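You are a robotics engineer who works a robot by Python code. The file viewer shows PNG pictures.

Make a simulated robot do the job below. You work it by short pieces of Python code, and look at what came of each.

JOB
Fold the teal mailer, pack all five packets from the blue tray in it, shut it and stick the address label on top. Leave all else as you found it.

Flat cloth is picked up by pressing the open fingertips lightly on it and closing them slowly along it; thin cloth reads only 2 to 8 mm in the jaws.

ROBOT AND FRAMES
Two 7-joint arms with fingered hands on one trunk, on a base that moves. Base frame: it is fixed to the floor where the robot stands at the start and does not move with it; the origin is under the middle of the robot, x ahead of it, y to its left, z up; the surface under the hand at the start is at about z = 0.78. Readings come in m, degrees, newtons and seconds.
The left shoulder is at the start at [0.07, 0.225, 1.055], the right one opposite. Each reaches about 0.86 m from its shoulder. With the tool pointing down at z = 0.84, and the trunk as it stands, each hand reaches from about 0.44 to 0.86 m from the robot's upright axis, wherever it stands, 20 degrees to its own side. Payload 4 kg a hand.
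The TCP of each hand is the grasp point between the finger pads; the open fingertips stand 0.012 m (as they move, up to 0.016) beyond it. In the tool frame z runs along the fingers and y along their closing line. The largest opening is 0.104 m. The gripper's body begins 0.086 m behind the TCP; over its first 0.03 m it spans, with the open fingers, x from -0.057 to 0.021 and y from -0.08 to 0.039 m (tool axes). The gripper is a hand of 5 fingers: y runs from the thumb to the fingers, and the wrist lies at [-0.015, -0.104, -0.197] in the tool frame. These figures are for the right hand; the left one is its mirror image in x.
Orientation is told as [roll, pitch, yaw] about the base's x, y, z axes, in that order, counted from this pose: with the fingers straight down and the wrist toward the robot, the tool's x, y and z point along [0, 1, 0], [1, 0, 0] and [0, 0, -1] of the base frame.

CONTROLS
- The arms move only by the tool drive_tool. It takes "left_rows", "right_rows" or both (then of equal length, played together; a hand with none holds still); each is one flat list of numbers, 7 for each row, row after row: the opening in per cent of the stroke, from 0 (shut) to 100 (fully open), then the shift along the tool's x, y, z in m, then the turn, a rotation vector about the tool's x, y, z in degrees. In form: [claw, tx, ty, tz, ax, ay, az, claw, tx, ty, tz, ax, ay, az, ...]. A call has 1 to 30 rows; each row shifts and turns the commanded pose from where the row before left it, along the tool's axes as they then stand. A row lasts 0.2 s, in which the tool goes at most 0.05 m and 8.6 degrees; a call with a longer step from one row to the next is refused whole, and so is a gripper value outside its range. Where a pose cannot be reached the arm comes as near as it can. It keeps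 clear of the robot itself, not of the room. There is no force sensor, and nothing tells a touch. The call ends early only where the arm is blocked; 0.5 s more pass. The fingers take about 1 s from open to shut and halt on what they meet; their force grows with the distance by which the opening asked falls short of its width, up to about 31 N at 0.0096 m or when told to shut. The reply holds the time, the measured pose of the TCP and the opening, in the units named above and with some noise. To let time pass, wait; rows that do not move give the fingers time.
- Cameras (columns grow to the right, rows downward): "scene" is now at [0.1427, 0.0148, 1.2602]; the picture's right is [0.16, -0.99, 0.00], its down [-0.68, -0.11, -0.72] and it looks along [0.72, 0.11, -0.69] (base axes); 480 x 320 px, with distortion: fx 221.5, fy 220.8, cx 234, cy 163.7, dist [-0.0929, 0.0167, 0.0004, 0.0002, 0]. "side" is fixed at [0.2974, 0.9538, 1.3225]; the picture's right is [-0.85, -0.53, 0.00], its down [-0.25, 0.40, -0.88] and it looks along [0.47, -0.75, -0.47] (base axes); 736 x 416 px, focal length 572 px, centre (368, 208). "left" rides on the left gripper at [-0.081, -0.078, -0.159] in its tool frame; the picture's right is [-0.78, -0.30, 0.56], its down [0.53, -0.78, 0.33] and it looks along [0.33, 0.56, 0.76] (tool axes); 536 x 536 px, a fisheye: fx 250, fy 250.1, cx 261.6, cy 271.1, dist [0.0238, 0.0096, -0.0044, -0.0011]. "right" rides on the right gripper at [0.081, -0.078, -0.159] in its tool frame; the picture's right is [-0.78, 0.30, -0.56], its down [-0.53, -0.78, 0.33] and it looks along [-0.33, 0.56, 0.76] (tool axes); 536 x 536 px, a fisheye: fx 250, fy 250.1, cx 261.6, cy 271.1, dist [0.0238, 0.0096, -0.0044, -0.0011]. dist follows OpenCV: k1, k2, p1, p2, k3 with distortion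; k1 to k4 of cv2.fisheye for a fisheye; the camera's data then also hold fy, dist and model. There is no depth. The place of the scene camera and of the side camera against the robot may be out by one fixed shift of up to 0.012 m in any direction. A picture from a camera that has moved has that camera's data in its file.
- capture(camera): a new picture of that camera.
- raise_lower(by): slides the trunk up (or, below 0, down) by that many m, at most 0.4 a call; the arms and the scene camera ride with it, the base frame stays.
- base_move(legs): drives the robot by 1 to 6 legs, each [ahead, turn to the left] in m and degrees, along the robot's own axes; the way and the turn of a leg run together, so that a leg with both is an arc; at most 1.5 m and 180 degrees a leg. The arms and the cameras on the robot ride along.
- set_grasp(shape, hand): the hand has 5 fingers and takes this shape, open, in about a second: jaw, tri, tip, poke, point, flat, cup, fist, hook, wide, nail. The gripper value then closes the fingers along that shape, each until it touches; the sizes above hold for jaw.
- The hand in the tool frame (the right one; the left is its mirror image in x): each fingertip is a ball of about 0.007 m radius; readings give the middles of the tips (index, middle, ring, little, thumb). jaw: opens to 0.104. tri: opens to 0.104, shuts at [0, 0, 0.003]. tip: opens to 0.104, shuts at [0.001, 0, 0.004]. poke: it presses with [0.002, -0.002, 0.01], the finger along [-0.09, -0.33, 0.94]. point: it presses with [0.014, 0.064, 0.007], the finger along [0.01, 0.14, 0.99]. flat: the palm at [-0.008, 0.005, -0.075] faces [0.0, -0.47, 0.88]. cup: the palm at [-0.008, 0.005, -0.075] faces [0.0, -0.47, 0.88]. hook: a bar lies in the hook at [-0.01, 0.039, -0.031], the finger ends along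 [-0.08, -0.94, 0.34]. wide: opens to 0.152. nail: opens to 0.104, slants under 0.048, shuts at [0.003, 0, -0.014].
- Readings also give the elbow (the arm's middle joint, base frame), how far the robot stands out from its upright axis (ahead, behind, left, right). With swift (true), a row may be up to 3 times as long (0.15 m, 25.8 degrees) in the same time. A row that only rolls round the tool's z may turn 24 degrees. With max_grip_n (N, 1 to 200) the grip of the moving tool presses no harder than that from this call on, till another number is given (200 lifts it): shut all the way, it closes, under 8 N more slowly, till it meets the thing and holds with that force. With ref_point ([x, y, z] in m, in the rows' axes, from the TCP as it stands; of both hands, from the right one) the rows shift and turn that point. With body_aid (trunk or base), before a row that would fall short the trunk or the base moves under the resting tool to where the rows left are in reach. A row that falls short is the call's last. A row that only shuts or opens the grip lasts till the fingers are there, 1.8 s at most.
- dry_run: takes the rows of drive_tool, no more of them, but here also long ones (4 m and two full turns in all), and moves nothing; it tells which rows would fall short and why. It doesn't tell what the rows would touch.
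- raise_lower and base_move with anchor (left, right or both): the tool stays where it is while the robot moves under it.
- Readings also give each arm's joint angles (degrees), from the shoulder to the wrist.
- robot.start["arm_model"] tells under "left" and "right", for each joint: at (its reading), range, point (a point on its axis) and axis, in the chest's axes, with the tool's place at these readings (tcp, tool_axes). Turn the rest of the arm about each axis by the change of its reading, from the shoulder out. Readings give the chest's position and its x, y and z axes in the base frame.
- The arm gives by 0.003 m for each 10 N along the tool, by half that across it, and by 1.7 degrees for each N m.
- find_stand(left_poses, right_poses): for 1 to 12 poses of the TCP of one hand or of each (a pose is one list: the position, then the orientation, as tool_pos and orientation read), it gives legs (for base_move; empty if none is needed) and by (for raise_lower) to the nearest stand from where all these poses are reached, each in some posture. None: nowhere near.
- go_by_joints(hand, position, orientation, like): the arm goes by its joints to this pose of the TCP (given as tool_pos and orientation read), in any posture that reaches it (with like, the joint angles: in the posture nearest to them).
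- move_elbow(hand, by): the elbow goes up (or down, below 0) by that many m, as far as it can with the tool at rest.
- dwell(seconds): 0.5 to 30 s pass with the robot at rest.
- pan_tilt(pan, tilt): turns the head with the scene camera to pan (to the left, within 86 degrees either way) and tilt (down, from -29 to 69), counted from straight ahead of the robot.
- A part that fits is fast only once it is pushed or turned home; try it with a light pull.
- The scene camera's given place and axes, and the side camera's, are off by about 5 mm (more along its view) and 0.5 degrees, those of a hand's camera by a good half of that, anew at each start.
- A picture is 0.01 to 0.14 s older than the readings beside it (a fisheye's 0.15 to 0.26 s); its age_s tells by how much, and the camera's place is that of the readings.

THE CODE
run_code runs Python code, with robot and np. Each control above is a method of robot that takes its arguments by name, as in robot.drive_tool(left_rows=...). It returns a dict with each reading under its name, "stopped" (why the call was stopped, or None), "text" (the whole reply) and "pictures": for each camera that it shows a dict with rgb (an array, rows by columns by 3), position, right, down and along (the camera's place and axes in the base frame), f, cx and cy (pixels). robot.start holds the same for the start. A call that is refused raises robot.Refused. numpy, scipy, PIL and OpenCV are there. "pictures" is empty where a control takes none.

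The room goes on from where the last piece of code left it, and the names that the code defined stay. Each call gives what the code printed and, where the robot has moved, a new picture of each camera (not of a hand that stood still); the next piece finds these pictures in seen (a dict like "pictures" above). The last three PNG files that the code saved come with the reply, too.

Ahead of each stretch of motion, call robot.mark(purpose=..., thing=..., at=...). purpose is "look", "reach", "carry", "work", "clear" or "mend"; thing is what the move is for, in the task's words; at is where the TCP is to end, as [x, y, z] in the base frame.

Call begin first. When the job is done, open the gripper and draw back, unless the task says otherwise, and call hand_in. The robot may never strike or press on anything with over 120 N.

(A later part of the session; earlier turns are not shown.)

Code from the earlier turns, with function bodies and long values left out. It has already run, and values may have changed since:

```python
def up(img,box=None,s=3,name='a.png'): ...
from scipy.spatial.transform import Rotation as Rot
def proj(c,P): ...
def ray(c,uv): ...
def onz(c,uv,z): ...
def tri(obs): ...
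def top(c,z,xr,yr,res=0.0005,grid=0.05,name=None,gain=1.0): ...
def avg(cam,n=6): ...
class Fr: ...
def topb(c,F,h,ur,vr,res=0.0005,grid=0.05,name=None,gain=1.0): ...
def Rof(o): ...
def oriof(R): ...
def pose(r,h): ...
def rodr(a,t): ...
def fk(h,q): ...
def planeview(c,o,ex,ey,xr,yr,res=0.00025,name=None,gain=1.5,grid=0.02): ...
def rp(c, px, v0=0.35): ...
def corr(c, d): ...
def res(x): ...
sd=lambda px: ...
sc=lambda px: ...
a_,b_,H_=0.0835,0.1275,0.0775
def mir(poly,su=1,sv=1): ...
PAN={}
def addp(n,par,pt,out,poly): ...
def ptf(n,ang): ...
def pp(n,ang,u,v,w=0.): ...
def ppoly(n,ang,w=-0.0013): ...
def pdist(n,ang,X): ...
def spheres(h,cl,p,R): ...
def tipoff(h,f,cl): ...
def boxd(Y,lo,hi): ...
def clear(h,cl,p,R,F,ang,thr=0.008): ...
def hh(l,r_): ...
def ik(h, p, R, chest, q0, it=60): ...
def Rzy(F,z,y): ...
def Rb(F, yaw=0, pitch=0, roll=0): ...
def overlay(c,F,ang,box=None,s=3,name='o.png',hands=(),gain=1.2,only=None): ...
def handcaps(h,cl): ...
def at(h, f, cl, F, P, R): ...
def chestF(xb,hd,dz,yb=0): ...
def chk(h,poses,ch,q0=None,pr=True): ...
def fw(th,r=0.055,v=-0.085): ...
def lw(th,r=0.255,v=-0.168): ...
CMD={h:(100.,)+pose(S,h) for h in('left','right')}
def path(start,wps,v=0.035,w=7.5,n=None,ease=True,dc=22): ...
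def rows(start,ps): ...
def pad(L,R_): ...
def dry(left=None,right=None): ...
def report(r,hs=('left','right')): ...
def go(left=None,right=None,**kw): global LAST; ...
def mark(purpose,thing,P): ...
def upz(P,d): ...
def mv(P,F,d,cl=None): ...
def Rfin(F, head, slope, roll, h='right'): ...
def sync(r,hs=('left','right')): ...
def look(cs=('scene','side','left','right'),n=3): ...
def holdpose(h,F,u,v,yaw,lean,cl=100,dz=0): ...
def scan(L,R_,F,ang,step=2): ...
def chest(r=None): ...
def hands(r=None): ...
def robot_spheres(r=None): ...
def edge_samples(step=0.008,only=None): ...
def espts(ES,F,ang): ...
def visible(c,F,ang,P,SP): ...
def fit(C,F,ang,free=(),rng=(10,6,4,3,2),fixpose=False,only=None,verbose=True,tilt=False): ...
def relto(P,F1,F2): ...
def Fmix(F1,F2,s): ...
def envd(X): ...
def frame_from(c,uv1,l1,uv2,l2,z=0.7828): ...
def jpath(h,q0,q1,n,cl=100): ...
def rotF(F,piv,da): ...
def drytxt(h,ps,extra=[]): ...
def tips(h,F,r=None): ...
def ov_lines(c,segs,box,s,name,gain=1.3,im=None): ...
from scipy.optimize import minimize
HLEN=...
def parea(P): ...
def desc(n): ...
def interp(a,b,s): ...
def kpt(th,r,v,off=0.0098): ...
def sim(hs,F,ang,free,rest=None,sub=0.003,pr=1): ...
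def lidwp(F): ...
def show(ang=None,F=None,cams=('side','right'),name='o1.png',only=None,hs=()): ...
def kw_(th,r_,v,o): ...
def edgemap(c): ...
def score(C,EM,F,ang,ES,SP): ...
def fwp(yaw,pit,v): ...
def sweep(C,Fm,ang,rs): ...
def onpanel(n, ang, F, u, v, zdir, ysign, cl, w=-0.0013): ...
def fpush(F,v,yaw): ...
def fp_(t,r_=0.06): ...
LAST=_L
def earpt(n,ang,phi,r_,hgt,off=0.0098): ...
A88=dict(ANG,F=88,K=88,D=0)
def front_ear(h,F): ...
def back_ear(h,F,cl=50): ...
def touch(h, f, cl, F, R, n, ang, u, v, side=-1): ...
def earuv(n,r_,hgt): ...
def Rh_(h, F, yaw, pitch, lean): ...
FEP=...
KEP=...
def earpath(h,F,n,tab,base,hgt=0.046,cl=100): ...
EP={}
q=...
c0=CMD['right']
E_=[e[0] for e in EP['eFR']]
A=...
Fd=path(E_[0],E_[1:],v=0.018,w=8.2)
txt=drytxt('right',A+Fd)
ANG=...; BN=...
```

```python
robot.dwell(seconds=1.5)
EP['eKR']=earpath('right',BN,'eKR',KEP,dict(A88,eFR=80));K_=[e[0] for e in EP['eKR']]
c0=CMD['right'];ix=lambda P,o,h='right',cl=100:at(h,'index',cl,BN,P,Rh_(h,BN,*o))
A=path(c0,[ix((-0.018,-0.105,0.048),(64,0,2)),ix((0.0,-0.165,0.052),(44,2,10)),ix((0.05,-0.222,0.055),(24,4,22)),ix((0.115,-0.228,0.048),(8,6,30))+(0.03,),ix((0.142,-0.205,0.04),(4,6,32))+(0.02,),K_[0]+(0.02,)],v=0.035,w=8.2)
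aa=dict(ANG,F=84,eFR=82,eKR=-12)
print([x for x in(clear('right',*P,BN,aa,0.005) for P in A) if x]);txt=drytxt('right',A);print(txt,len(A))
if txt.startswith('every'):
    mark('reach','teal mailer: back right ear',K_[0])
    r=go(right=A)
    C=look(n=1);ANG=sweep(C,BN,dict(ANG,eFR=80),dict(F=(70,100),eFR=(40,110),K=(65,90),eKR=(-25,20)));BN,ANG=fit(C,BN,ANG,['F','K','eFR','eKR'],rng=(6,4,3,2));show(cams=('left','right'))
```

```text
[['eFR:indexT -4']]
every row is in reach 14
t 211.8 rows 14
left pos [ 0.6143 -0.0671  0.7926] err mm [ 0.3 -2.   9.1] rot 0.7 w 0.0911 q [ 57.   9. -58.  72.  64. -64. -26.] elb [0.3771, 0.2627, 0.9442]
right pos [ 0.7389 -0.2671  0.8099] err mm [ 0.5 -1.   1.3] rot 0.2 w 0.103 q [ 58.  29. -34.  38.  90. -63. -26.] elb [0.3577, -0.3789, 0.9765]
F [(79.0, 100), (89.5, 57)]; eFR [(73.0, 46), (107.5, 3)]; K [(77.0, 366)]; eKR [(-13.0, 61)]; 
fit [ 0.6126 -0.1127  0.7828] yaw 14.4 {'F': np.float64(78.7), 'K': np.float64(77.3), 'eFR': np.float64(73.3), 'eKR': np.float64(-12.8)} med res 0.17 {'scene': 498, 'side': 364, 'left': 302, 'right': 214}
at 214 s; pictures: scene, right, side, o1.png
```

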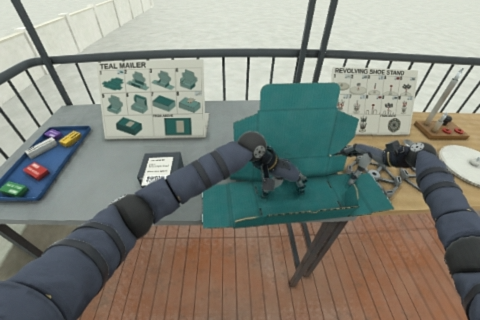

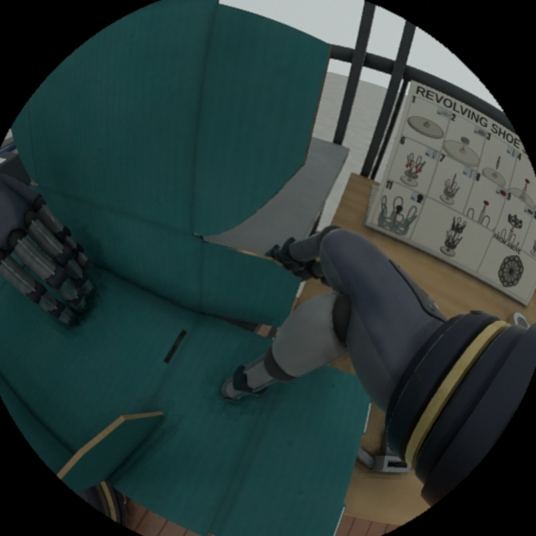

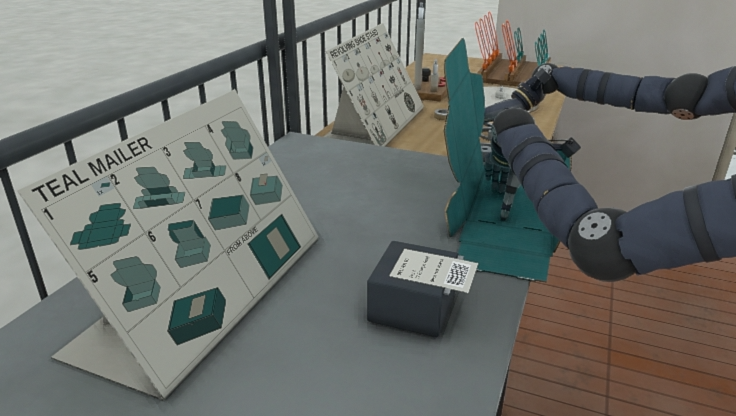

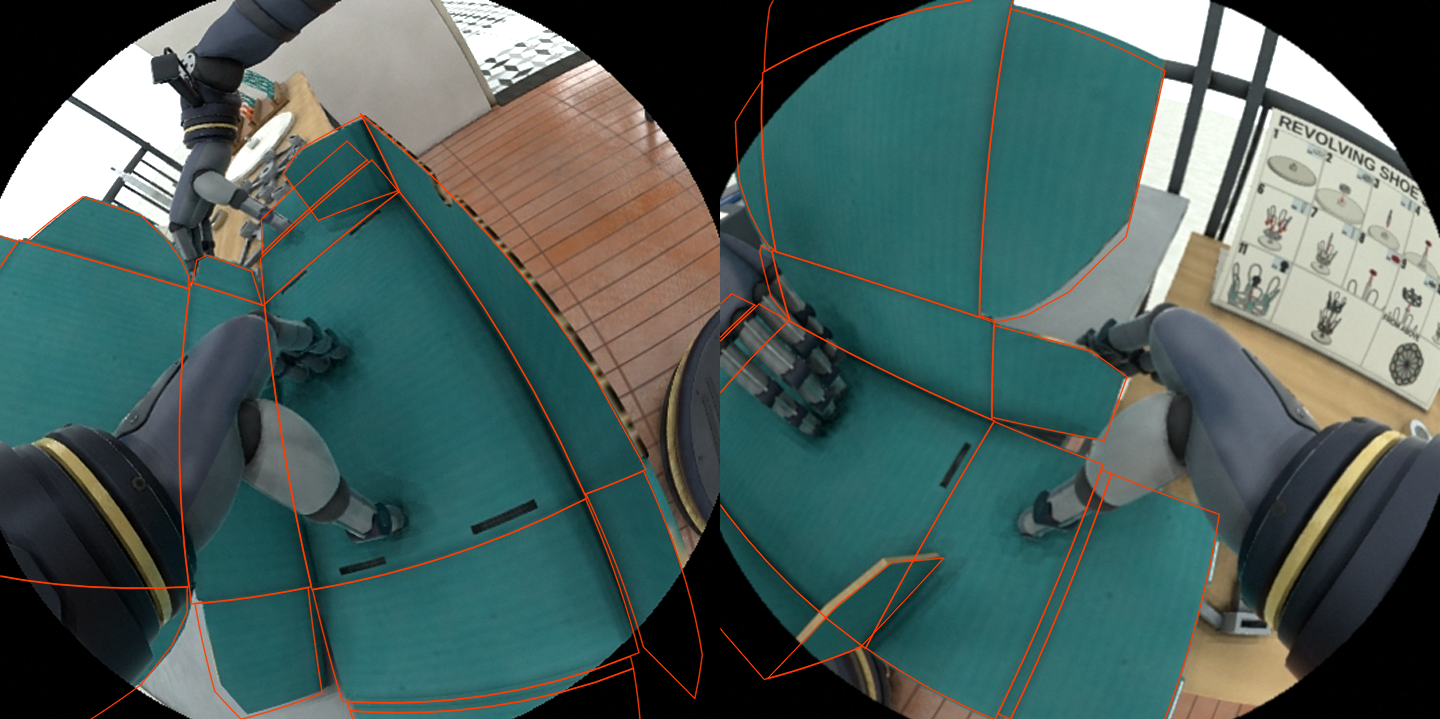

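```python
KEP2=KEP[:-1]+[(134,0.062,(48,0,0)),(147,0.062,(48,2,0))]
K_=[e[0] for e in earpath('right',BN,'eKR',KEP2,dict(A88,eFR=73,K=86))]
Fd=path(CMD['right'],K_[1:],v=0.018,w=8.2)
mark('work','teal mailer: back right ear',K_[-1])
r=go(right=Fd)
C=look(n=1);ANG=sweep(C,BN,dict(ANG,eKR=135),dict(K=(55,100),eKR=(100,165)));BN,ANG=fit(C,BN,ANG,['F','K','eFR','eKR'],rng=(6,4,3,2))
```

```text
t 218.2 rows 12
left pos [ 0.6143 -0.0673  0.7924] err mm [ 0.3 -2.2  8.9] rot 0.5 w 0.0904 q [ 57.   9. -58.  72.  64. -64. -26.] elb [0.3786, 0.2629, 0.9434]
right pos [ 0.6491 -0.2383  0.8318] err mm [0.6 0.4 0.1] rot 0.3 w 0.1017 q [ 54.  40. -42.  73.  84. -74. -45.] elb [0.3188, -0.4277, 0.9714]
K [(75.0, 346), (100.0, 35), (94.0, 10)]; eKR [(142.0, 31), (164.5, 18), (115.0, 12)]; 
fit [ 0.613  -0.1122  0.7828] yaw 14.6 {'F': np.float64(78.1), 'K': np.float64(75.3), 'eFR': np.float64(73.0), 'eKR': np.float64(140.1)} med res 0.19 {'scene': 477, 'side': 366, 'left': 273, 'right': 373}
at 221 s; pictures: scene, right, side
```

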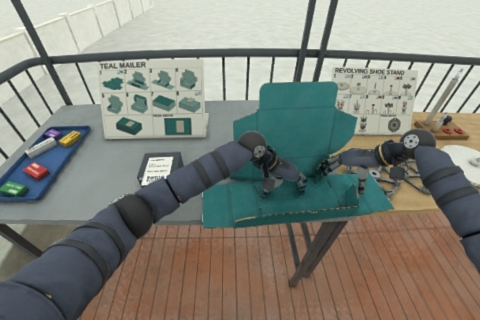

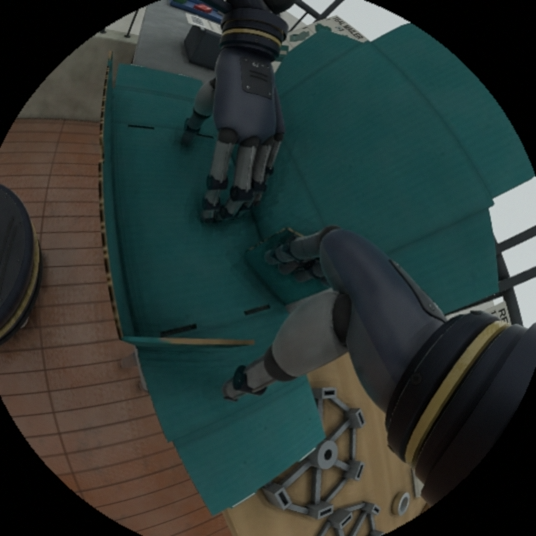

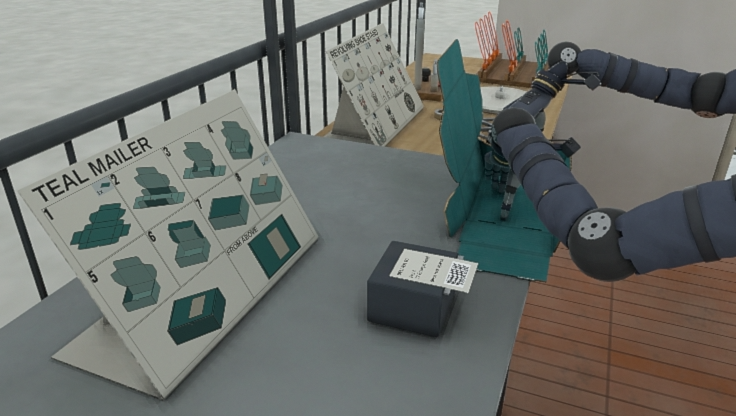

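```python
LIM={'sR':90.5,'sL':90.5}
def sim(hs,F,ang,free,rest=None,sub=0.003,pr=1):
    ang=dict(ang);rest=dict(ang if rest is None else rest);pans=sorted(set(sum([desc(n) for n in free],[])));out=[]
    n=len(next(iter(hs.values())));WT={p:0.45*9.8*parea(PAN[p]['poly']) for p in pans}
    bd={k:(1.0 if k in('K','D') else 1.5) for k in free}
    for i in range(1,n):
        m=max(1,int(max(np.linalg.norm(ps[i][1]-ps[i-1][1])+0.06*Rot.from_matrix(ps[i][2].T@ps[i-1][2]).magnitude()+abs(ps[i][0]-ps[i-1][0])*0.0005 for ps in hs.values())/sub))
        for s in np.arange(1,m+1)/m:
            X=[];r=[];N=[]
            for h,ps in hs.items():
                x_,r_,n_=spheres(h,*interp(ps[i-1],ps[i],s));X.append(F.l(x_));r.append(r_);N+=[h[0]+k for k in n_]
            X=np.concatenate(X);r=np.concatenate(r)
            for rep in range(5):
                near={p:np.where(pdist(p,ang,X)-r<0.008)[0] for p in pans}
                def E(x):
                    a=dict(ang);a.update(zip(free,x));e=0
                    for nn,v in zip(free,x): e+=np.radians(0.008*HLEN[nn]*(v-rest.get(nn,0))**2/2)
                    for p in pans:
                        if p in('K','D','T','fL','fR'): e+=WT[p]*max(ppoly(p,a)[:,2].mean(),-0.0013)
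                        if len(near[p]): e+=1000*np.sum(np.minimum(pdist(p,a,X[near[p]])-r[near[p]],0)**2)
                    return e*1000
                x0=np.array([ang.get(k,0) for k in free],float)
                x=minimize(E,x0,method='L-BFGS-B',bounds=[(v-bd[k],min(v+bd[k],LIM.get(k,999))) for k,v in zip(free,x0)],options=dict(maxiter=12,eps=1e-3)).x
                ang.update(zip(free,x))
                if all(abs(v-v0)<0.95*bd[k] for k,v,v0 in zip(free,x,x0)): break
        con=[]
        for p in pans:
            d=pdist(p,ang,X)-r;j=d.argmin()
            if d[j]<0.0005: con.append('%s:%s %.0f'%(p,N[j],d[j]*1000))
        out.append(dict(ang))
        if pr and (i%pr==0 or i==n-1): print(i,{k:int(round(ang[k])) for k in free},con)
    return out,rest
def sidept(h,sg,r_,u,off=0.0086):
    s=-1 if h=='right' else 1;a=np.radians(sg)
    return np.array([u,s*(b_+r_*np.cos(a)+off*np.sin(a)),-0.0013+r_*np.sin(a)-off*np.cos(a)])
def innerpt(h,be,rho,u,off=0.0086):
    s=-1 if h=='right' else 1;n='iR' if h=='right' else 'iL';k=n[1]
    return pp(n,{'s'+k:90,'t'+k:be/2,n:be/2},u,s*(0.213+rho),-0.0013-off)
def two(h,F,T,I,zp):
    d=I-T;L=np.linalg.norm(d);cl=np.clip((np.sqrt(max(L*L-0.006**2,0))-0.015)/0.1035*100,0,100)
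    R=Rzy(F,np.array(zp)-d*(d@zp)/L**2,d);t=tipoff(h,'index',cl)-tipoff(h,'thumb',cl);t/=np.linalg.norm(t)
    ax=np.cross(t,[0,1,0]);R=R@Rot.from_rotvec(ax).as_matrix()
    return at(h,'thumb',cl,F,T,R)
def rollpath(h,F):
    s=1 if h=='right' else -1
    O1=Rfin(F,s*52,24,32,h);O2=Rfin(F,s*56,22,32,h)
    W=[at(h,'thumb',100,F,[-0.058,-s*0.272,-0.021],O1)]
    for sg,r_,u,O in((12,0.142,-0.057,O1),(38,0.128,-0.055,O1),(63,0.108,-0.052,O2),(82,0.088,-0.05,O2),(89,0.062,-0.048,O2)): W.append(at(h,'thumb',100,F,sidept(h,sg,r_,u),O))
    V=[]
    for be,rho,tr,ut,ui,zp in((25,0.060,0.052,-0.042,0.0,(0.5,0.8,-0.35)),(58,0.059,0.050,-0.034,-0.012,(0.42,0.6,-0.65)),(90,0.058,0.048,-0.026,-0.018,(0.33,0.35,-0.9)),(120,0.055,0.044,-0.02,-0.02,(0.22,0.1,-1)),(148,0.050,0.039,-0.016,-0.02,(0.12,0,-1)),(168,0.047,0.034,-0.014,-0.02,(0.05,0,-1))):
        V.append(two(h,F,sidept(h,90,tr,ut),innerpt(h,be,rho,ui),np.array(zp)*[1,s,1]))
    return W,V
W,V=rollpath('right',BN);ps=[W[0]]+path(W[0],W[1:]+V,v=0.022,w=8.2)
a0=dict(ANG,eKR=85,eFR=85,sR=0,tR=0,iR=0)
AN,_=sim({'right':ps},BN,a0,['sR','tR','iR'],rest={},pr=2)
for P,a in list(zip(ps[1:],AN))[::3]: print([c for c in clear('right',*P,BN,a) if c[:2] not in('sR','tR','iR')],hh(CMD['left'],P),[c for c in clear('left',*CMD['left'],BN,a,0.01) if c[1]=='R'])
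print(clear('right',*W[0],BN,a0,0.015),[round(P[0]) for P in V])
q,_=chk('right',W[::2]+V,chest(),LAST['right_joint angles'])
```

```text
2 {'sR': 9, 'tR': 7, 'iR': 7} ['iR:rthumbP -0']
4 {'sR': 18, 'tR': 11, 'iR': 10} ['iR:rthumbM -0']
6 {'sR': 31, 'tR': 13, 'iR': 11} ['iR:rthumbT -0']
8 {'sR': 47, 'tR': 17, 'iR': 14} ['iR:rthumbT -0']
10 {'sR': 72, 'tR': 13, 'iR': 7} ['iR:rthumbT -1']
12 {'sR': 90, 'tR': 0, 'iR': -14} ['iR:rmiddleT -4']
14 {'sR': 90, 'tR': 8, 'iR': 7} ['iR:rindexT -0', 'sR:rthumbT -1']
16 {'sR': 90, 'tR': 18, 'iR': 17} ['iR:rindexT -0', 'sR:rthumbT -1']
18 {'sR': 89, 'tR': 29, 'iR': 26} ['iR:rindexT -0', 'sR:rthumbT -1']
20 {'sR': 90, 'tR': 38, 'iR': 35} ['iR:rindexT -0', 'sR:rthumbT -1']
22 {'sR': 89, 'tR': 49, 'iR': 45} ['iR:rindexT -0', 'sR:rthumbT -1']
24 {'sR': 88, 'tR': 60, 'iR': 56} ['iR:rindexT -1', 'sR:rthumbT -1']
26 {'sR': 87, 'tR': 73, 'iR': 70} ['iR:rindexT -1', 'sR:rthumbT -2']
27 {'sR': 86, 'tR': 83, 'iR': 82} ['iR:rindexT -1', 'sR:rthumbT -2']
[] indexM-thumbT 251 []
[] indexM-thumbT 236 []
[] indexP-thumbT 203 []
[] indexP-thumbT 153 []
['eFR:thumbT -3'] indexP-thumbT 122 []
['eFR:thumbT -3'] palm-indexT 108 []
['eFR:thumbT -3'] palm-indexT 78 []
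['eFR:thumbT -3'] indexP-indexT 60 []
['eFR:thumbT -5'] indexP-middleT 54 []
['iR:thumbM -8'] [86, 78, 67, 52, 33, 18]
   [ 46.  33.  -0.  14. 125. -86. -84.] err 0 mm 0 deg elbow [ 0.31 -0.4   0.94]
   [ 28.  36.   3.  60. 126. -67. -60.] err 0 mm 0 deg elbow [ 0.24 -0.42  0.89]
   [ 22.  32.   1.  75. 125. -59. -54.] err 0 mm 0 deg elbow [ 0.22 -0.4   0.86]
   [ 27.  29.  -1.  65. 125. -75. -74.] err 0 mm 0 deg elbow [ 0.25 -0.38  0.87]
   [ 32.  31.  -7.  67. 117. -80. -85.] err 0 mm 0 deg elbow [ 0.26 -0.39  0.88]
   [ 40.  33. -16.  67. 107. -86. -89.] err 0 mm 0 deg elbow [ 0.29 -0.4   0.91]
   [ 49.  33. -26.  65.  96. -92. -88.] err 0 mm 0 deg elbow [ 0.32 -0.4   0.94]
   [ 55.  31. -33.  60.  89. -96. -88.] err 0 mm 0 deg elbow [ 0.34 -0.38  0.96]
   [  59.   28.  -36.   53.   87. -100.  -91.] err 0 mm 0 deg elbow [ 0.36 -0.37  0.97]
at 221 s; pictures: none, as the robot has not moved
```

```python
def rollpath(h,F,hd0=44):
    s=1 if h=='right' else -1
    O0=Rfin(F,s*hd0,26,22,h);O1=Rfin(F,s*(hd0+3),24,30,h);O2=Rfin(F,s*52,20,42,h);O3=Rfin(F,s*55,21,38,h)
    W=[at(h,'thumb',100,F,[-0.064,-s*0.255,-0.021],O0)]
    for sg,r_,u,O in((12,0.127,-0.060,O0),(38,0.120,-0.057,O1),(63,0.108,-0.056,O2),(82,0.088,-0.056,O2),(88,0.060,-0.054,O3)): W.append(at(h,'thumb',100,F,sidept(h,sg,r_,u),O))
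    V=[]
    for be,rho,tr,ut,ui,zp in((25,0.060,0.052,-0.044,0.002,(0.5,0.8,-0.35)),(58,0.059,0.050,-0.034,-0.012,(0.42,0.6,-0.65)),(90,0.058,0.048,-0.026,-0.018,(0.33,0.35,-0.9)),(120,0.055,0.044,-0.02,-0.02,(0.22,0.1,-1)),(148,0.050,0.039,-0.016,-0.02,(0.14,0,-1)),(168,0.047,0.034,-0.014,-0.02,(0.08,0,-1))):
        V.append(two(h,F,sidept(h,90,tr,ut),innerpt(h,be,rho,ui),np.array(zp)*[1,s,1]))
    return W,V
W,V=rollpath('right',BN)
for P in W[3:]+V[:1]: print(np.round([BN.l(P[1]+P[2]@tipoff('right',f,P[0])) for f in('index','middle','ring','little')],3).tolist())
ps=[W[0]]+path(W[0],W[1:]+V[:2],v=0.022,w=8.2)
AN,_=sim({'right':ps},BN,a0,['sR','tR','iR'],rest={},pr=1)
c0=CMD['right']
A=path(c0,[ix((0.02,-0.11,0.05),(44,2,4)),ix((0.018,-0.165,0.07),(42,14,8)),at('right','thumb',100,BN,[-0.10,-0.27,0.03],interp(ix((0,0,0),(42,14,8)),W[0],0.8)[2]),mv(W[0],BN,[-0.028,-0.006,0.002])+(0.02,),W[0]+(0.015,)],v=0.035,w=8.2)
print([x for x in(clear('right',*P,BN,dict(a0,eFR=73,eKR=78),0.005) for P in A) if x],len(A));print(drytxt('right',A+ps+V[2:]))
q,_=chk('right',A[-6::3]+W[::2],chest(),LAST['right_joint angles'])
```

```text
[[0.023, -0.205, 0.177], [0.031, -0.215, 0.166], [0.037, -0.229, 0.158], [0.031, -0.252, 0.153]]
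[[0.023, -0.169, 0.171], [0.031, -0.179, 0.16], [0.037, -0.193, 0.151], [0.031, -0.216, 0.146]]
[[0.022, -0.148, 0.149], [0.032, -0.158, 0.139], [0.039, -0.172, 0.131], [0.035, -0.196, 0.127]]
[[0.002, -0.108, 0.142], [0.015, -0.118, 0.137], [0.027, -0.131, 0.135], [0.029, -0.154, 0.137]]
1 {'sR': 12, 'tR': 7, 'iR': 6} ['iR:rthumbP -0']
2 {'sR': 17, 'tR': 9, 'iR': 9} ['iR:rthumbP -0']
3 {'sR': 21, 'tR': 12, 'iR': 11} ['iR:rthumbP -0']
4 {'sR': 26, 'tR': 15, 'iR': 14} ['iR:rthumbP -0']
5 {'sR': 37, 'tR': 14, 'iR': 11} ['iR:rthumbT -0']
6 {'sR': 50, 'tR': 17, 'iR': 13} ['iR:rthumbT -0']
7 {'sR': 63, 'tR': 16, 'iR': 11} ['iR:rthumbT -0']
8 {'sR': 78, 'tR': 10, 'iR': 3} ['iR:rthumbT -1', 'tR:rthumbT 0']
9 {'sR': 85, 'tR': 0, 'iR': 0} ['sR:rthumbT -1']
10 {'sR': 88, 'tR': 0, 'iR': 0} ['sR:rthumbT -1']
11 {'sR': 89, 'tR': 4, 'iR': 3} ['iR:rindexT -0', 'sR:rthumbT -1']
12 {'sR': 89, 'tR': 10, 'iR': 9} ['iR:rindexT -0', 'sR:rthumbT -1']
13 {'sR': 89, 'tR': 15, 'iR': 13} ['iR:rindexT -0', 'sR:rthumbT -1']
14 {'sR': 90, 'tR': 20, 'iR': 18} ['iR:rindexT -0', 'sR:rthumbT -1']
15 {'sR': 90, 'tR': 25, 'iR': 23} ['iR:rindexT -0', 'sR:rthumbT -1']
16 {'sR': 89, 'tR': 31, 'iR': 28} ['iR:rindexT -0', 'sR:rthumbT -1']
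[['eKR:ringM -10'], ['eKR:indexT -5'], ['iR:thumbM -9']] 13
every row is in reach
   [ 23.  44.   0.  62. 126. -70. -71.] err 0 mm 0 deg elbow [ 0.21 -0.45  0.9 ]
   [ 21.  35.   6.  51. 132. -73. -82.] err 0 mm 0 deg elbow [ 0.21 -0.42  0.87]
   [ 27.  33.   3.  46. 130. -73. -84.] err 0 mm 0 deg elbow [ 0.24 -0.41  0.88]
   [ 22.  37.   2.  67. 130. -59. -62.] err 0 mm 0 deg elbow [ 0.21 -0.43  0.88]
   [ 16.  37.  -2.  82. 130. -45. -47.] err 0 mm 0 deg elbow [ 0.19 -0.42  0.86]
at 223 s; pictures: scene, side
```

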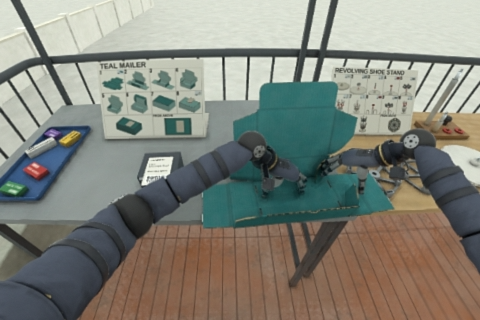

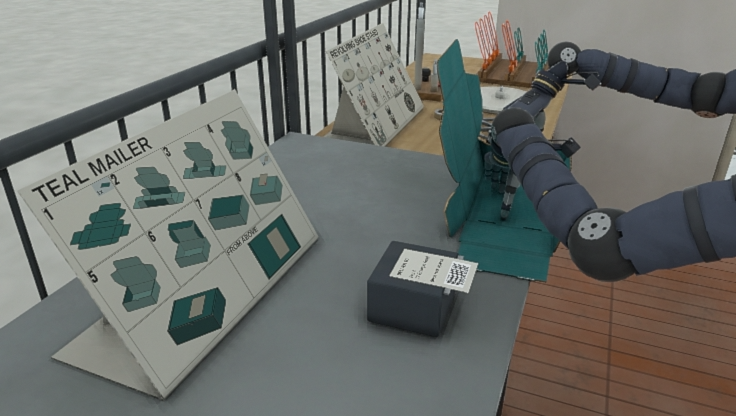

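```python
W0=mv(W[0],BN,[0,0,-0.011])
A=path(c0,[ix((0.02,-0.11,0.05),(44,2,4)),ix((0.018,-0.17,0.072),(42,14,8)),at('right','thumb',100,BN,[-0.108,-0.265,0.025],interp(ix((0,0,0),(42,14,8)),W[0],0.8)[2]),mv(W0,BN,[-0.03,-0.006,0.004])+(0.025,),W0+(0.015,)],v=0.035,w=8.2)
print([x for x in(clear('right',*P,BN,dict(a0,eFR=73,eKR=78),0.005) for P in A) if x],len(A))
mark('reach','teal mailer: right side wall',W0)
r=go(right=A)
C=look(n=1);ANG=sweep(C,BN,dict(ANG,eKR=80),dict(K=(55,100),eKR=(50,110)));BN,ANG=fit(C,BN,ANG,['F','K','eFR','eKR'],rng=(6,4,3,2))
```

```text
[['eKR:ringM -10'], ['eKR:indexT -4'], ['iR:thumbP -6']] 13
t 227.2 rows 13
left pos [ 0.6148 -0.0675  0.7928] err mm [ 0.8 -2.4  9.3] rot 0.8 w 0.0907 q [ 57.   9. -58.  72.  64. -64. -26.] elb [0.3786, 0.2629, 0.9434]
right pos [ 0.6446 -0.3677  0.8005] err mm [-1.2 -0.  -0.8] rot 0.3 w 0.1019 q [ 28.  34.   1.  42. 133. -73. -86.] elb [0.2428, -0.4036, 0.8827]
K [(75.0, 458), (93.0, 20), (100.0, 12)]; eKR [(81.5, 56), (62.0, 36), (110.0, 25)]; 
fit [ 0.6138 -0.1124  0.7828] yaw 14.7 {'F': np.float64(77.7), 'K': np.float64(75.3), 'eFR': np.float64(73.7), 'eKR': np.float64(82.5)} med res 0.16 {'scene': 498, 'side': 366, 'left': 300, 'right': 310}
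at 230 s; pictures: scene, right, side
```

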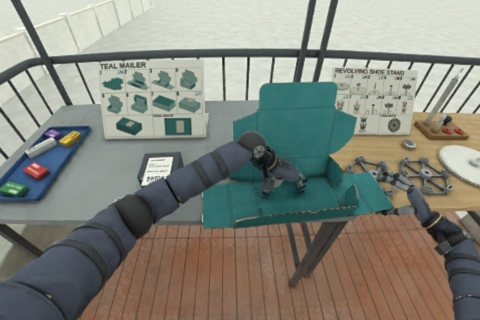

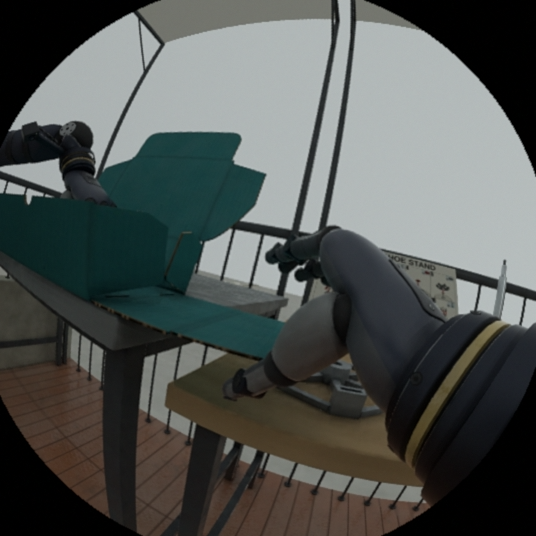

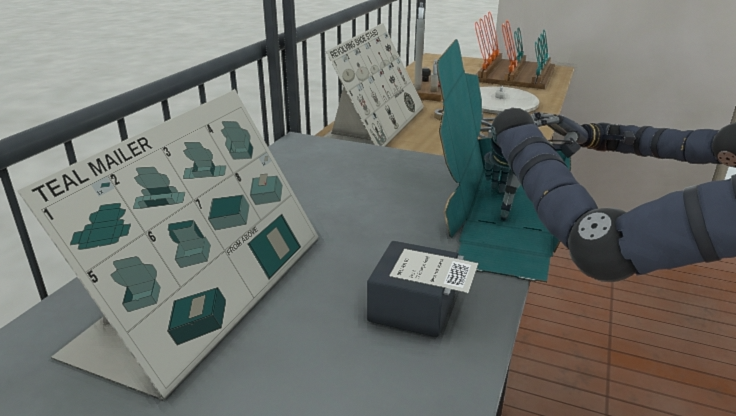

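```python
W,V=rollpath('right',BN)
Rp=path(CMD['right'],W[1:],v=0.02,w=7)
mark('work','teal mailer: right side wall',W[-1])
r=go(right=Rp);print(r['right_fingertips'])
C=look(n=1);ANG=sweep(C,BN,dict(ANG,eKR=89,eFR=89,sR=88),dict(sR=(60,100),iR=(-20,60),K=(55,95)));BN,ANG=fit(C,BN,ANG,['F','K','sR','iR'],rng=(6,4,3,2));show(cams=('left','right'));print(tips('right',BN))
```

```text
t 233.4 rows 11
left pos [ 0.6148 -0.0672  0.7928] err mm [ 0.8 -2.1  9.3] rot 0.8 w 0.0902 q [ 57.   9. -58.  72.  64. -64. -26.] elb [0.3786, 0.2629, 0.9434]
right pos [ 0.6357 -0.2587  0.8859] err mm [-0.5 -0.2  0.2] rot 0.3 w 0.0939 q [ 19.  36.  -6.  76. 134. -51. -57.] elb [0.2031, -0.4148, 0.867]
[[0.0064, 0.0598, 0.0036], [-0.0104, 0.0582, 0.0037], [-0.0285, 0.0587, 0.0008], [-0.0429, 0.0567, -0.0191], [0.0002, -0.055, 0.0024]]
sR [(90.0, 149), (60.0, 22)]; iR [(1.0, 96), (19.0, 49), (37.0, 39)]; K [(75.0, 416), (92.0, 22), (55.0, 2)]; 
fit [ 0.6141 -0.1128  0.7828] yaw 15.0 {'F': np.float64(76.2), 'K': np.float64(75.1), 'sR': np.float64(89.9), 'iR': np.float64(0.1)} med res 0.14 {'scene': 512, 'side': 383, 'left': 349, 'right': 361}
[[ 0.0216 -0.1469  0.1495]
 [ 0.0293 -0.1573  0.1386]
 [ 0.0375 -0.171   0.1297]
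 [ 0.0329 -0.1951  0.1272]
 [-0.0523 -0.138   0.0619]]
at 236 s; pictures: scene, right, side, o1.png
```

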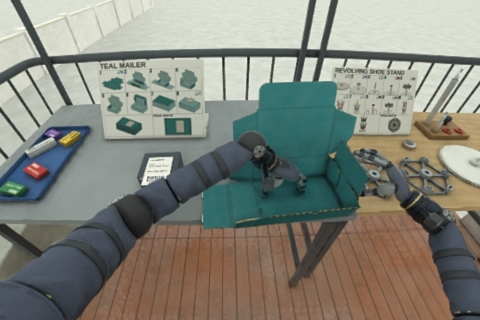

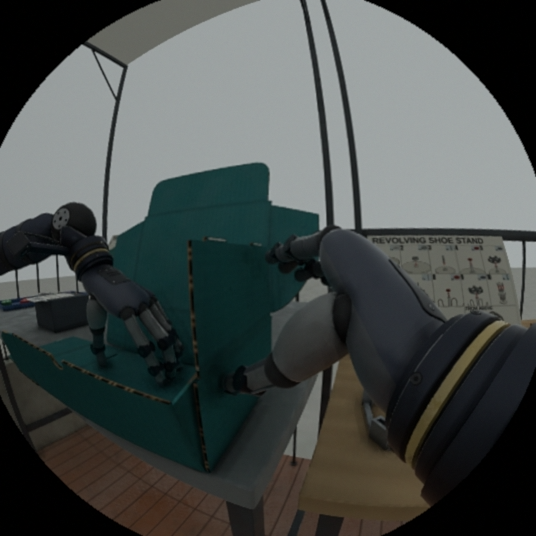

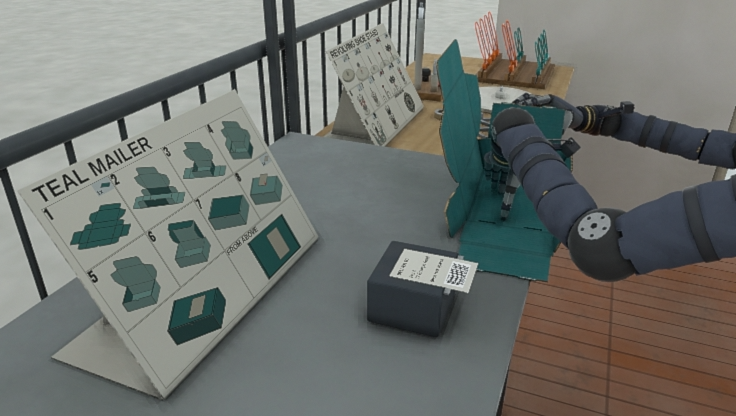

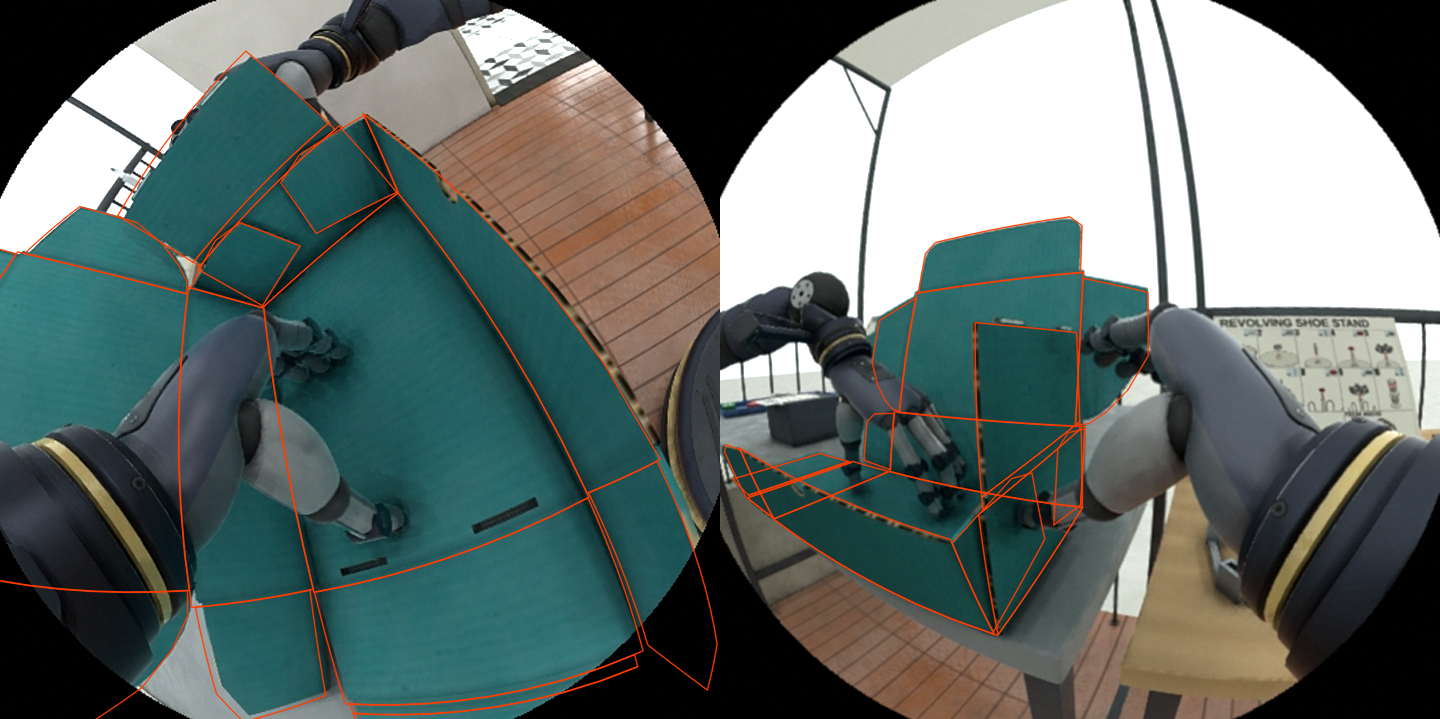

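```python
def rollV(h,F):
    s=1 if h=='right' else -1;V=[]
    for be,rho,tr,ut,ui,zp in((25,0.060,0.054,-0.046,0.004,(0.5,0.8,-0.35)),(58,0.059,0.050,-0.036,-0.010,(0.42,0.6,-0.65)),(90,0.058,0.048,-0.028,-0.018,(0.33,0.35,-0.9)),(120,0.055,0.044,-0.021,-0.02,(0.22,0.1,-1)),(148,0.050,0.039,-0.016,-0.02,(0.14,0,-1)),(168,0.047,0.034,-0.014,-0.02,(0.08,0,-1))):
        V.append(two(h,F,sidept(h,90,tr,ut,0.0098),innerpt(h,be,rho,ui),np.array(zp)*[1,s,1]))
    return V
V=rollV('right',BN)
Rp=path(CMD['right'],V[:4],v=0.016,w=7)
mark('work','teal mailer: right inner wall',V[-1])
r=go(right=Rp);print(r['right_fingertips'])
C=look(n=1);ANG=sweep(C,BN,dict(ANG,tR=60,iR=60),dict(iR=(20,90),K=(55,100),F=(60,100)));BN,ANG=fit(C,BN,ANG,['F','K','sR','iR'],rng=(6,4,3,2));show(cams=('left','right'));print(tips('right',BN))
```

```text
t 240.0 rows 13
left pos [ 0.6127 -0.0671  0.7913] err mm [-1.3 -2.   7.8] rot 0.6 w 0.0906 q [ 57.   9. -58.  72.  64. -64. -26.] elb [0.3753, 0.2603, 0.9416]
right pos [ 0.6247 -0.2197  0.8616] err mm [ 1.2 -1.5 23.7] rot 3.5 w 0.0585 q [ 52.  35. -31.  63. 104. -89. -89.] elb [0.3231, -0.4115, 0.9598]
[[0.0038, 0.043, 0.0019], [-0.0119, 0.038, 0.003], [-0.0282, 0.0353, 0.0014], [-0.0428, 0.0372, -0.0119], [-0.0001, -0.0347, 0.003]]
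iR [(30.5, 81), (65.0, 30), (74.0, 28)]; K [(73.0, 377), (100.0, 47), (56.0, 22)]; F [(75.0, 112), (60.0, 66), (90.0, 59)]; 
fit [ 0.6138 -0.114   0.7828] yaw 14.9 {'F': np.float64(74.8), 'K': np.float64(72.9), 'sR': np.float64(95.2), 'iR': np.float64(22.2)} med res 0.15 {'scene': 424, 'side': 386, 'left': 326, 'right': 276}
[[-0.0163 -0.0634  0.0908]
 [-0.0013 -0.0703  0.0913]
 [ 0.0139 -0.0759  0.0953]
 [ 0.0248 -0.0805  0.1112]
 [-0.0186 -0.1366  0.0644]]
at 243 s; pictures: scene, right, side, o1.png
```

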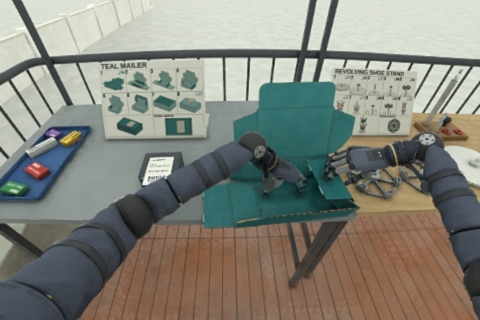

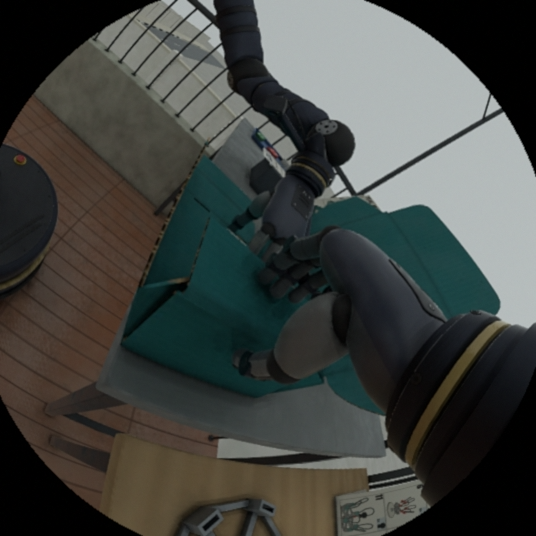

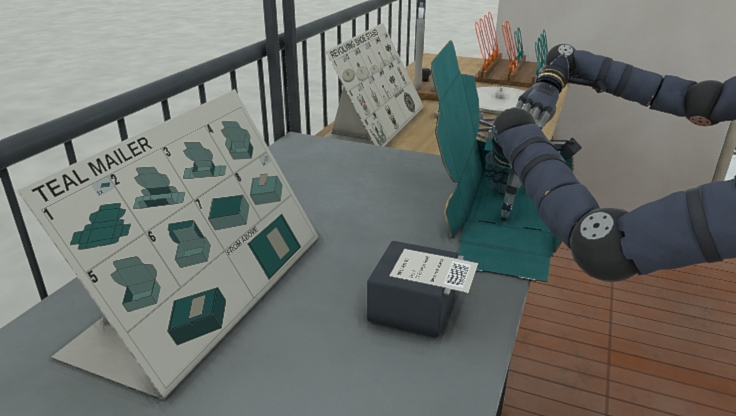

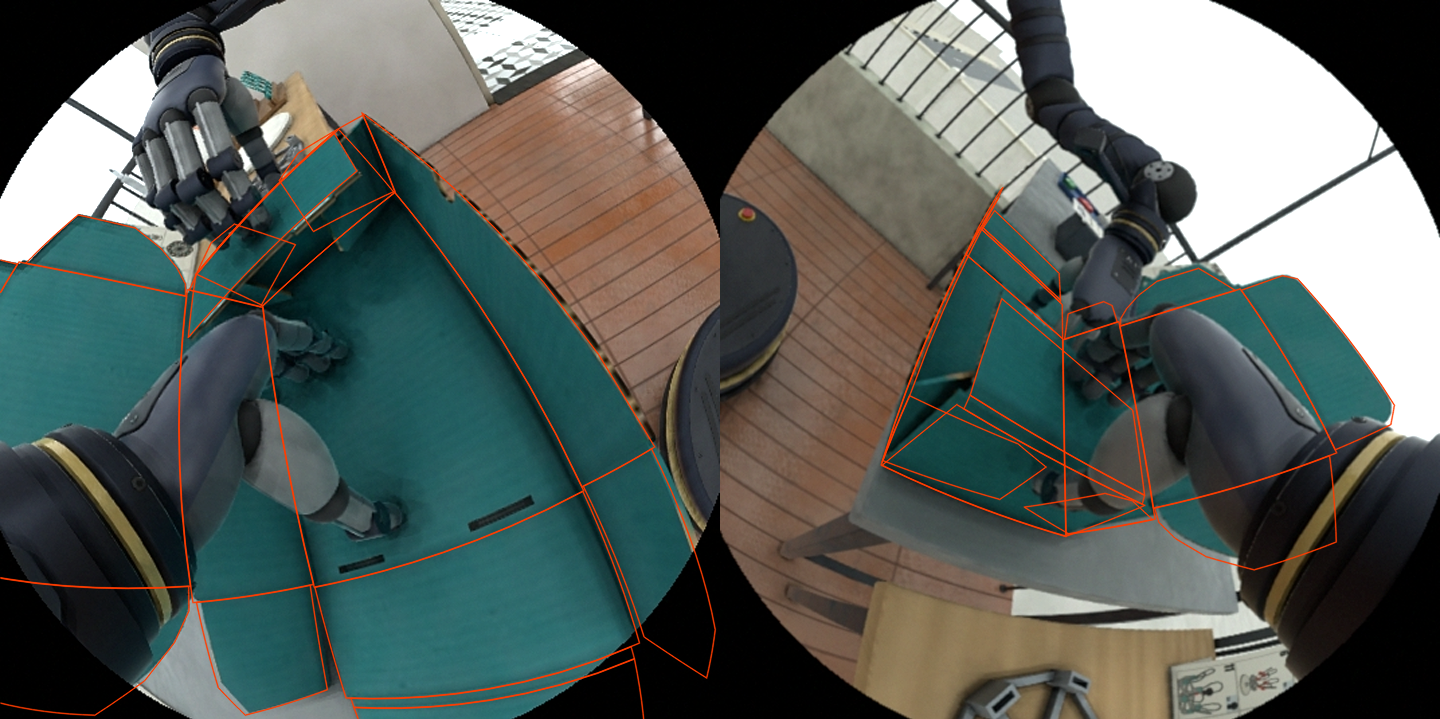

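```python
Vb=two('right',BN,sidept('right',83,0.054,-0.044,0.0098),innerpt('right',26,0.060,0.0)+[0,-0.004,0],np.array((0.5,0.78,-0.38)))
Rp=path(CMD['right'],[V[2],V[1],Vb],v=0.022,w=8.3)
mark('mend','teal mailer: ease the right inner wall back',Vb)
r=go(right=Rp)
cL=CMD['left']
Lw=(100,BN.w([0.03,0.255,0.085]),Rh_('left',BN,24,0,26))
Lp=path(cL,[upz(cL,0.022)+(0.015,),mv(cL,BN,[-0.015,0.015,0.095]),(100,BN.w([0.0,0.19,0.125]),interp(cL,Lw,0.6)[2]),Lw],v=0.045,w=8.3)
aa=dict(ANG,sR=83,tR=20,iR=20,eFR=88,eKR=88)
print([x for x in(clear('left',*P,BN,aa,0.008) for P in Lp) if x],min(int(hh(P,CMD['right']).split()[-1]) for P in Lp));txt=drytxt('left',Lp);print(txt,len(Lp))
if txt.startswith('every'):
    mark('reach','teal mailer: left ears',Lw)
    r=go(left=Lp)
    r=robot.set_grasp(shape='wide',hand='left');LAST=r;print(r['left_fingertips'],r['left_width']);report(r)
    C=look(n=2);ANG=sweep(C,BN,aa,dict(sR=(60,100),iR=(0,60),K=(55,95),F=(60,95),eKL=(-25,10),eFL=(-15,15)));BN,ANG=fit(C,BN,ANG,['F','K','sR','iR','eKL','eFL'],rng=(6,4,3,2));show(cams=('left','right'),hs=hands())
```

```text
t 245.6 rows 8
left pos [ 0.6148 -0.0664  0.7929] err mm [ 0.8 -1.3  9.4] rot 0.9 w 0.0904 q [ 57.   9. -58.  72.  64. -64. -26.] elb [0.3776, 0.2628, 0.9452]
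right pos [ 0.6293 -0.2485  0.8814] err mm [ 1.9 -2.3  1.4] rot 0.2 w 0.094 q [ 29.  34.  -9.  64. 131. -72. -76.] elb [0.2489, -0.4074, 0.8852]
[['base:thumbT -1', 'table:thumbT 1']] 102
every row is in reach 15
t 250.1 rows 15
left pos [0.5807 0.1397 0.8695] err mm [ 3.3 -0.5  1.7] rot 0.4 w 0.0945 q [ 38.  42. -34. 109.  56. -69.  42.] elb [0.2662, 0.4389, 0.9278]
right pos [ 0.6287 -0.2467  0.8799] err mm [ 1.3 -0.5 -0.1] rot 0.2 w 0.0923 q [ 29.  34.  -9.  64. 131. -72. -77.] elb [0.2515, -0.409, 0.8831]
[[-0.0064, 0.0823, -0.0137], [0.0109, 0.0817, -0.0115], [0.0271, 0.08, -0.014], [0.0447, 0.0737, -0.0333], [-0.0011, -0.0826, -0.0134]] 0.1508
left pos [0.5777 0.1388 0.8694] err mm [ 0.3 -1.4  1.6] rot 0.2 w 0.1508 q [ 38.  42. -35. 109.  56. -69.  42.] elb [0.2662, 0.4389, 0.9278]
right pos [ 0.6287 -0.2467  0.8798] err mm [ 1.3 -0.5 -0.2] rot 0.2 w 0.0923 q [ 29.  34.  -9.  64. 131. -72. -77.] elb [0.2515, -0.409, 0.8831]
sR [(82.5, 160)]; iR [(19.5, 111), (60.0, 54), (54.0, 48)]; K [(71.0, 404), (90.0, 28)]; F [(81.0, 185), (64.5, 71)]; eKL [(-10.0, 65), (-4.0, 64)]; eFL [(0.0, 53)]; 
fit [ 0.6147 -0.1061  0.7828] yaw 14.5 {'F': np.float64(77.7), 'K': np.float64(72.3), 'sR': np.float64(76.5), 'iR': np.float64(24.1), 'eKL': np.float64(-8.3), 'eFL': np.float64(-1.3)} med res 0.15 {'scene': 596, 'side': 319, 'left': 545, 'right': 340}
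at 251 s; pictures: scene, right, left, side, o1.png
```

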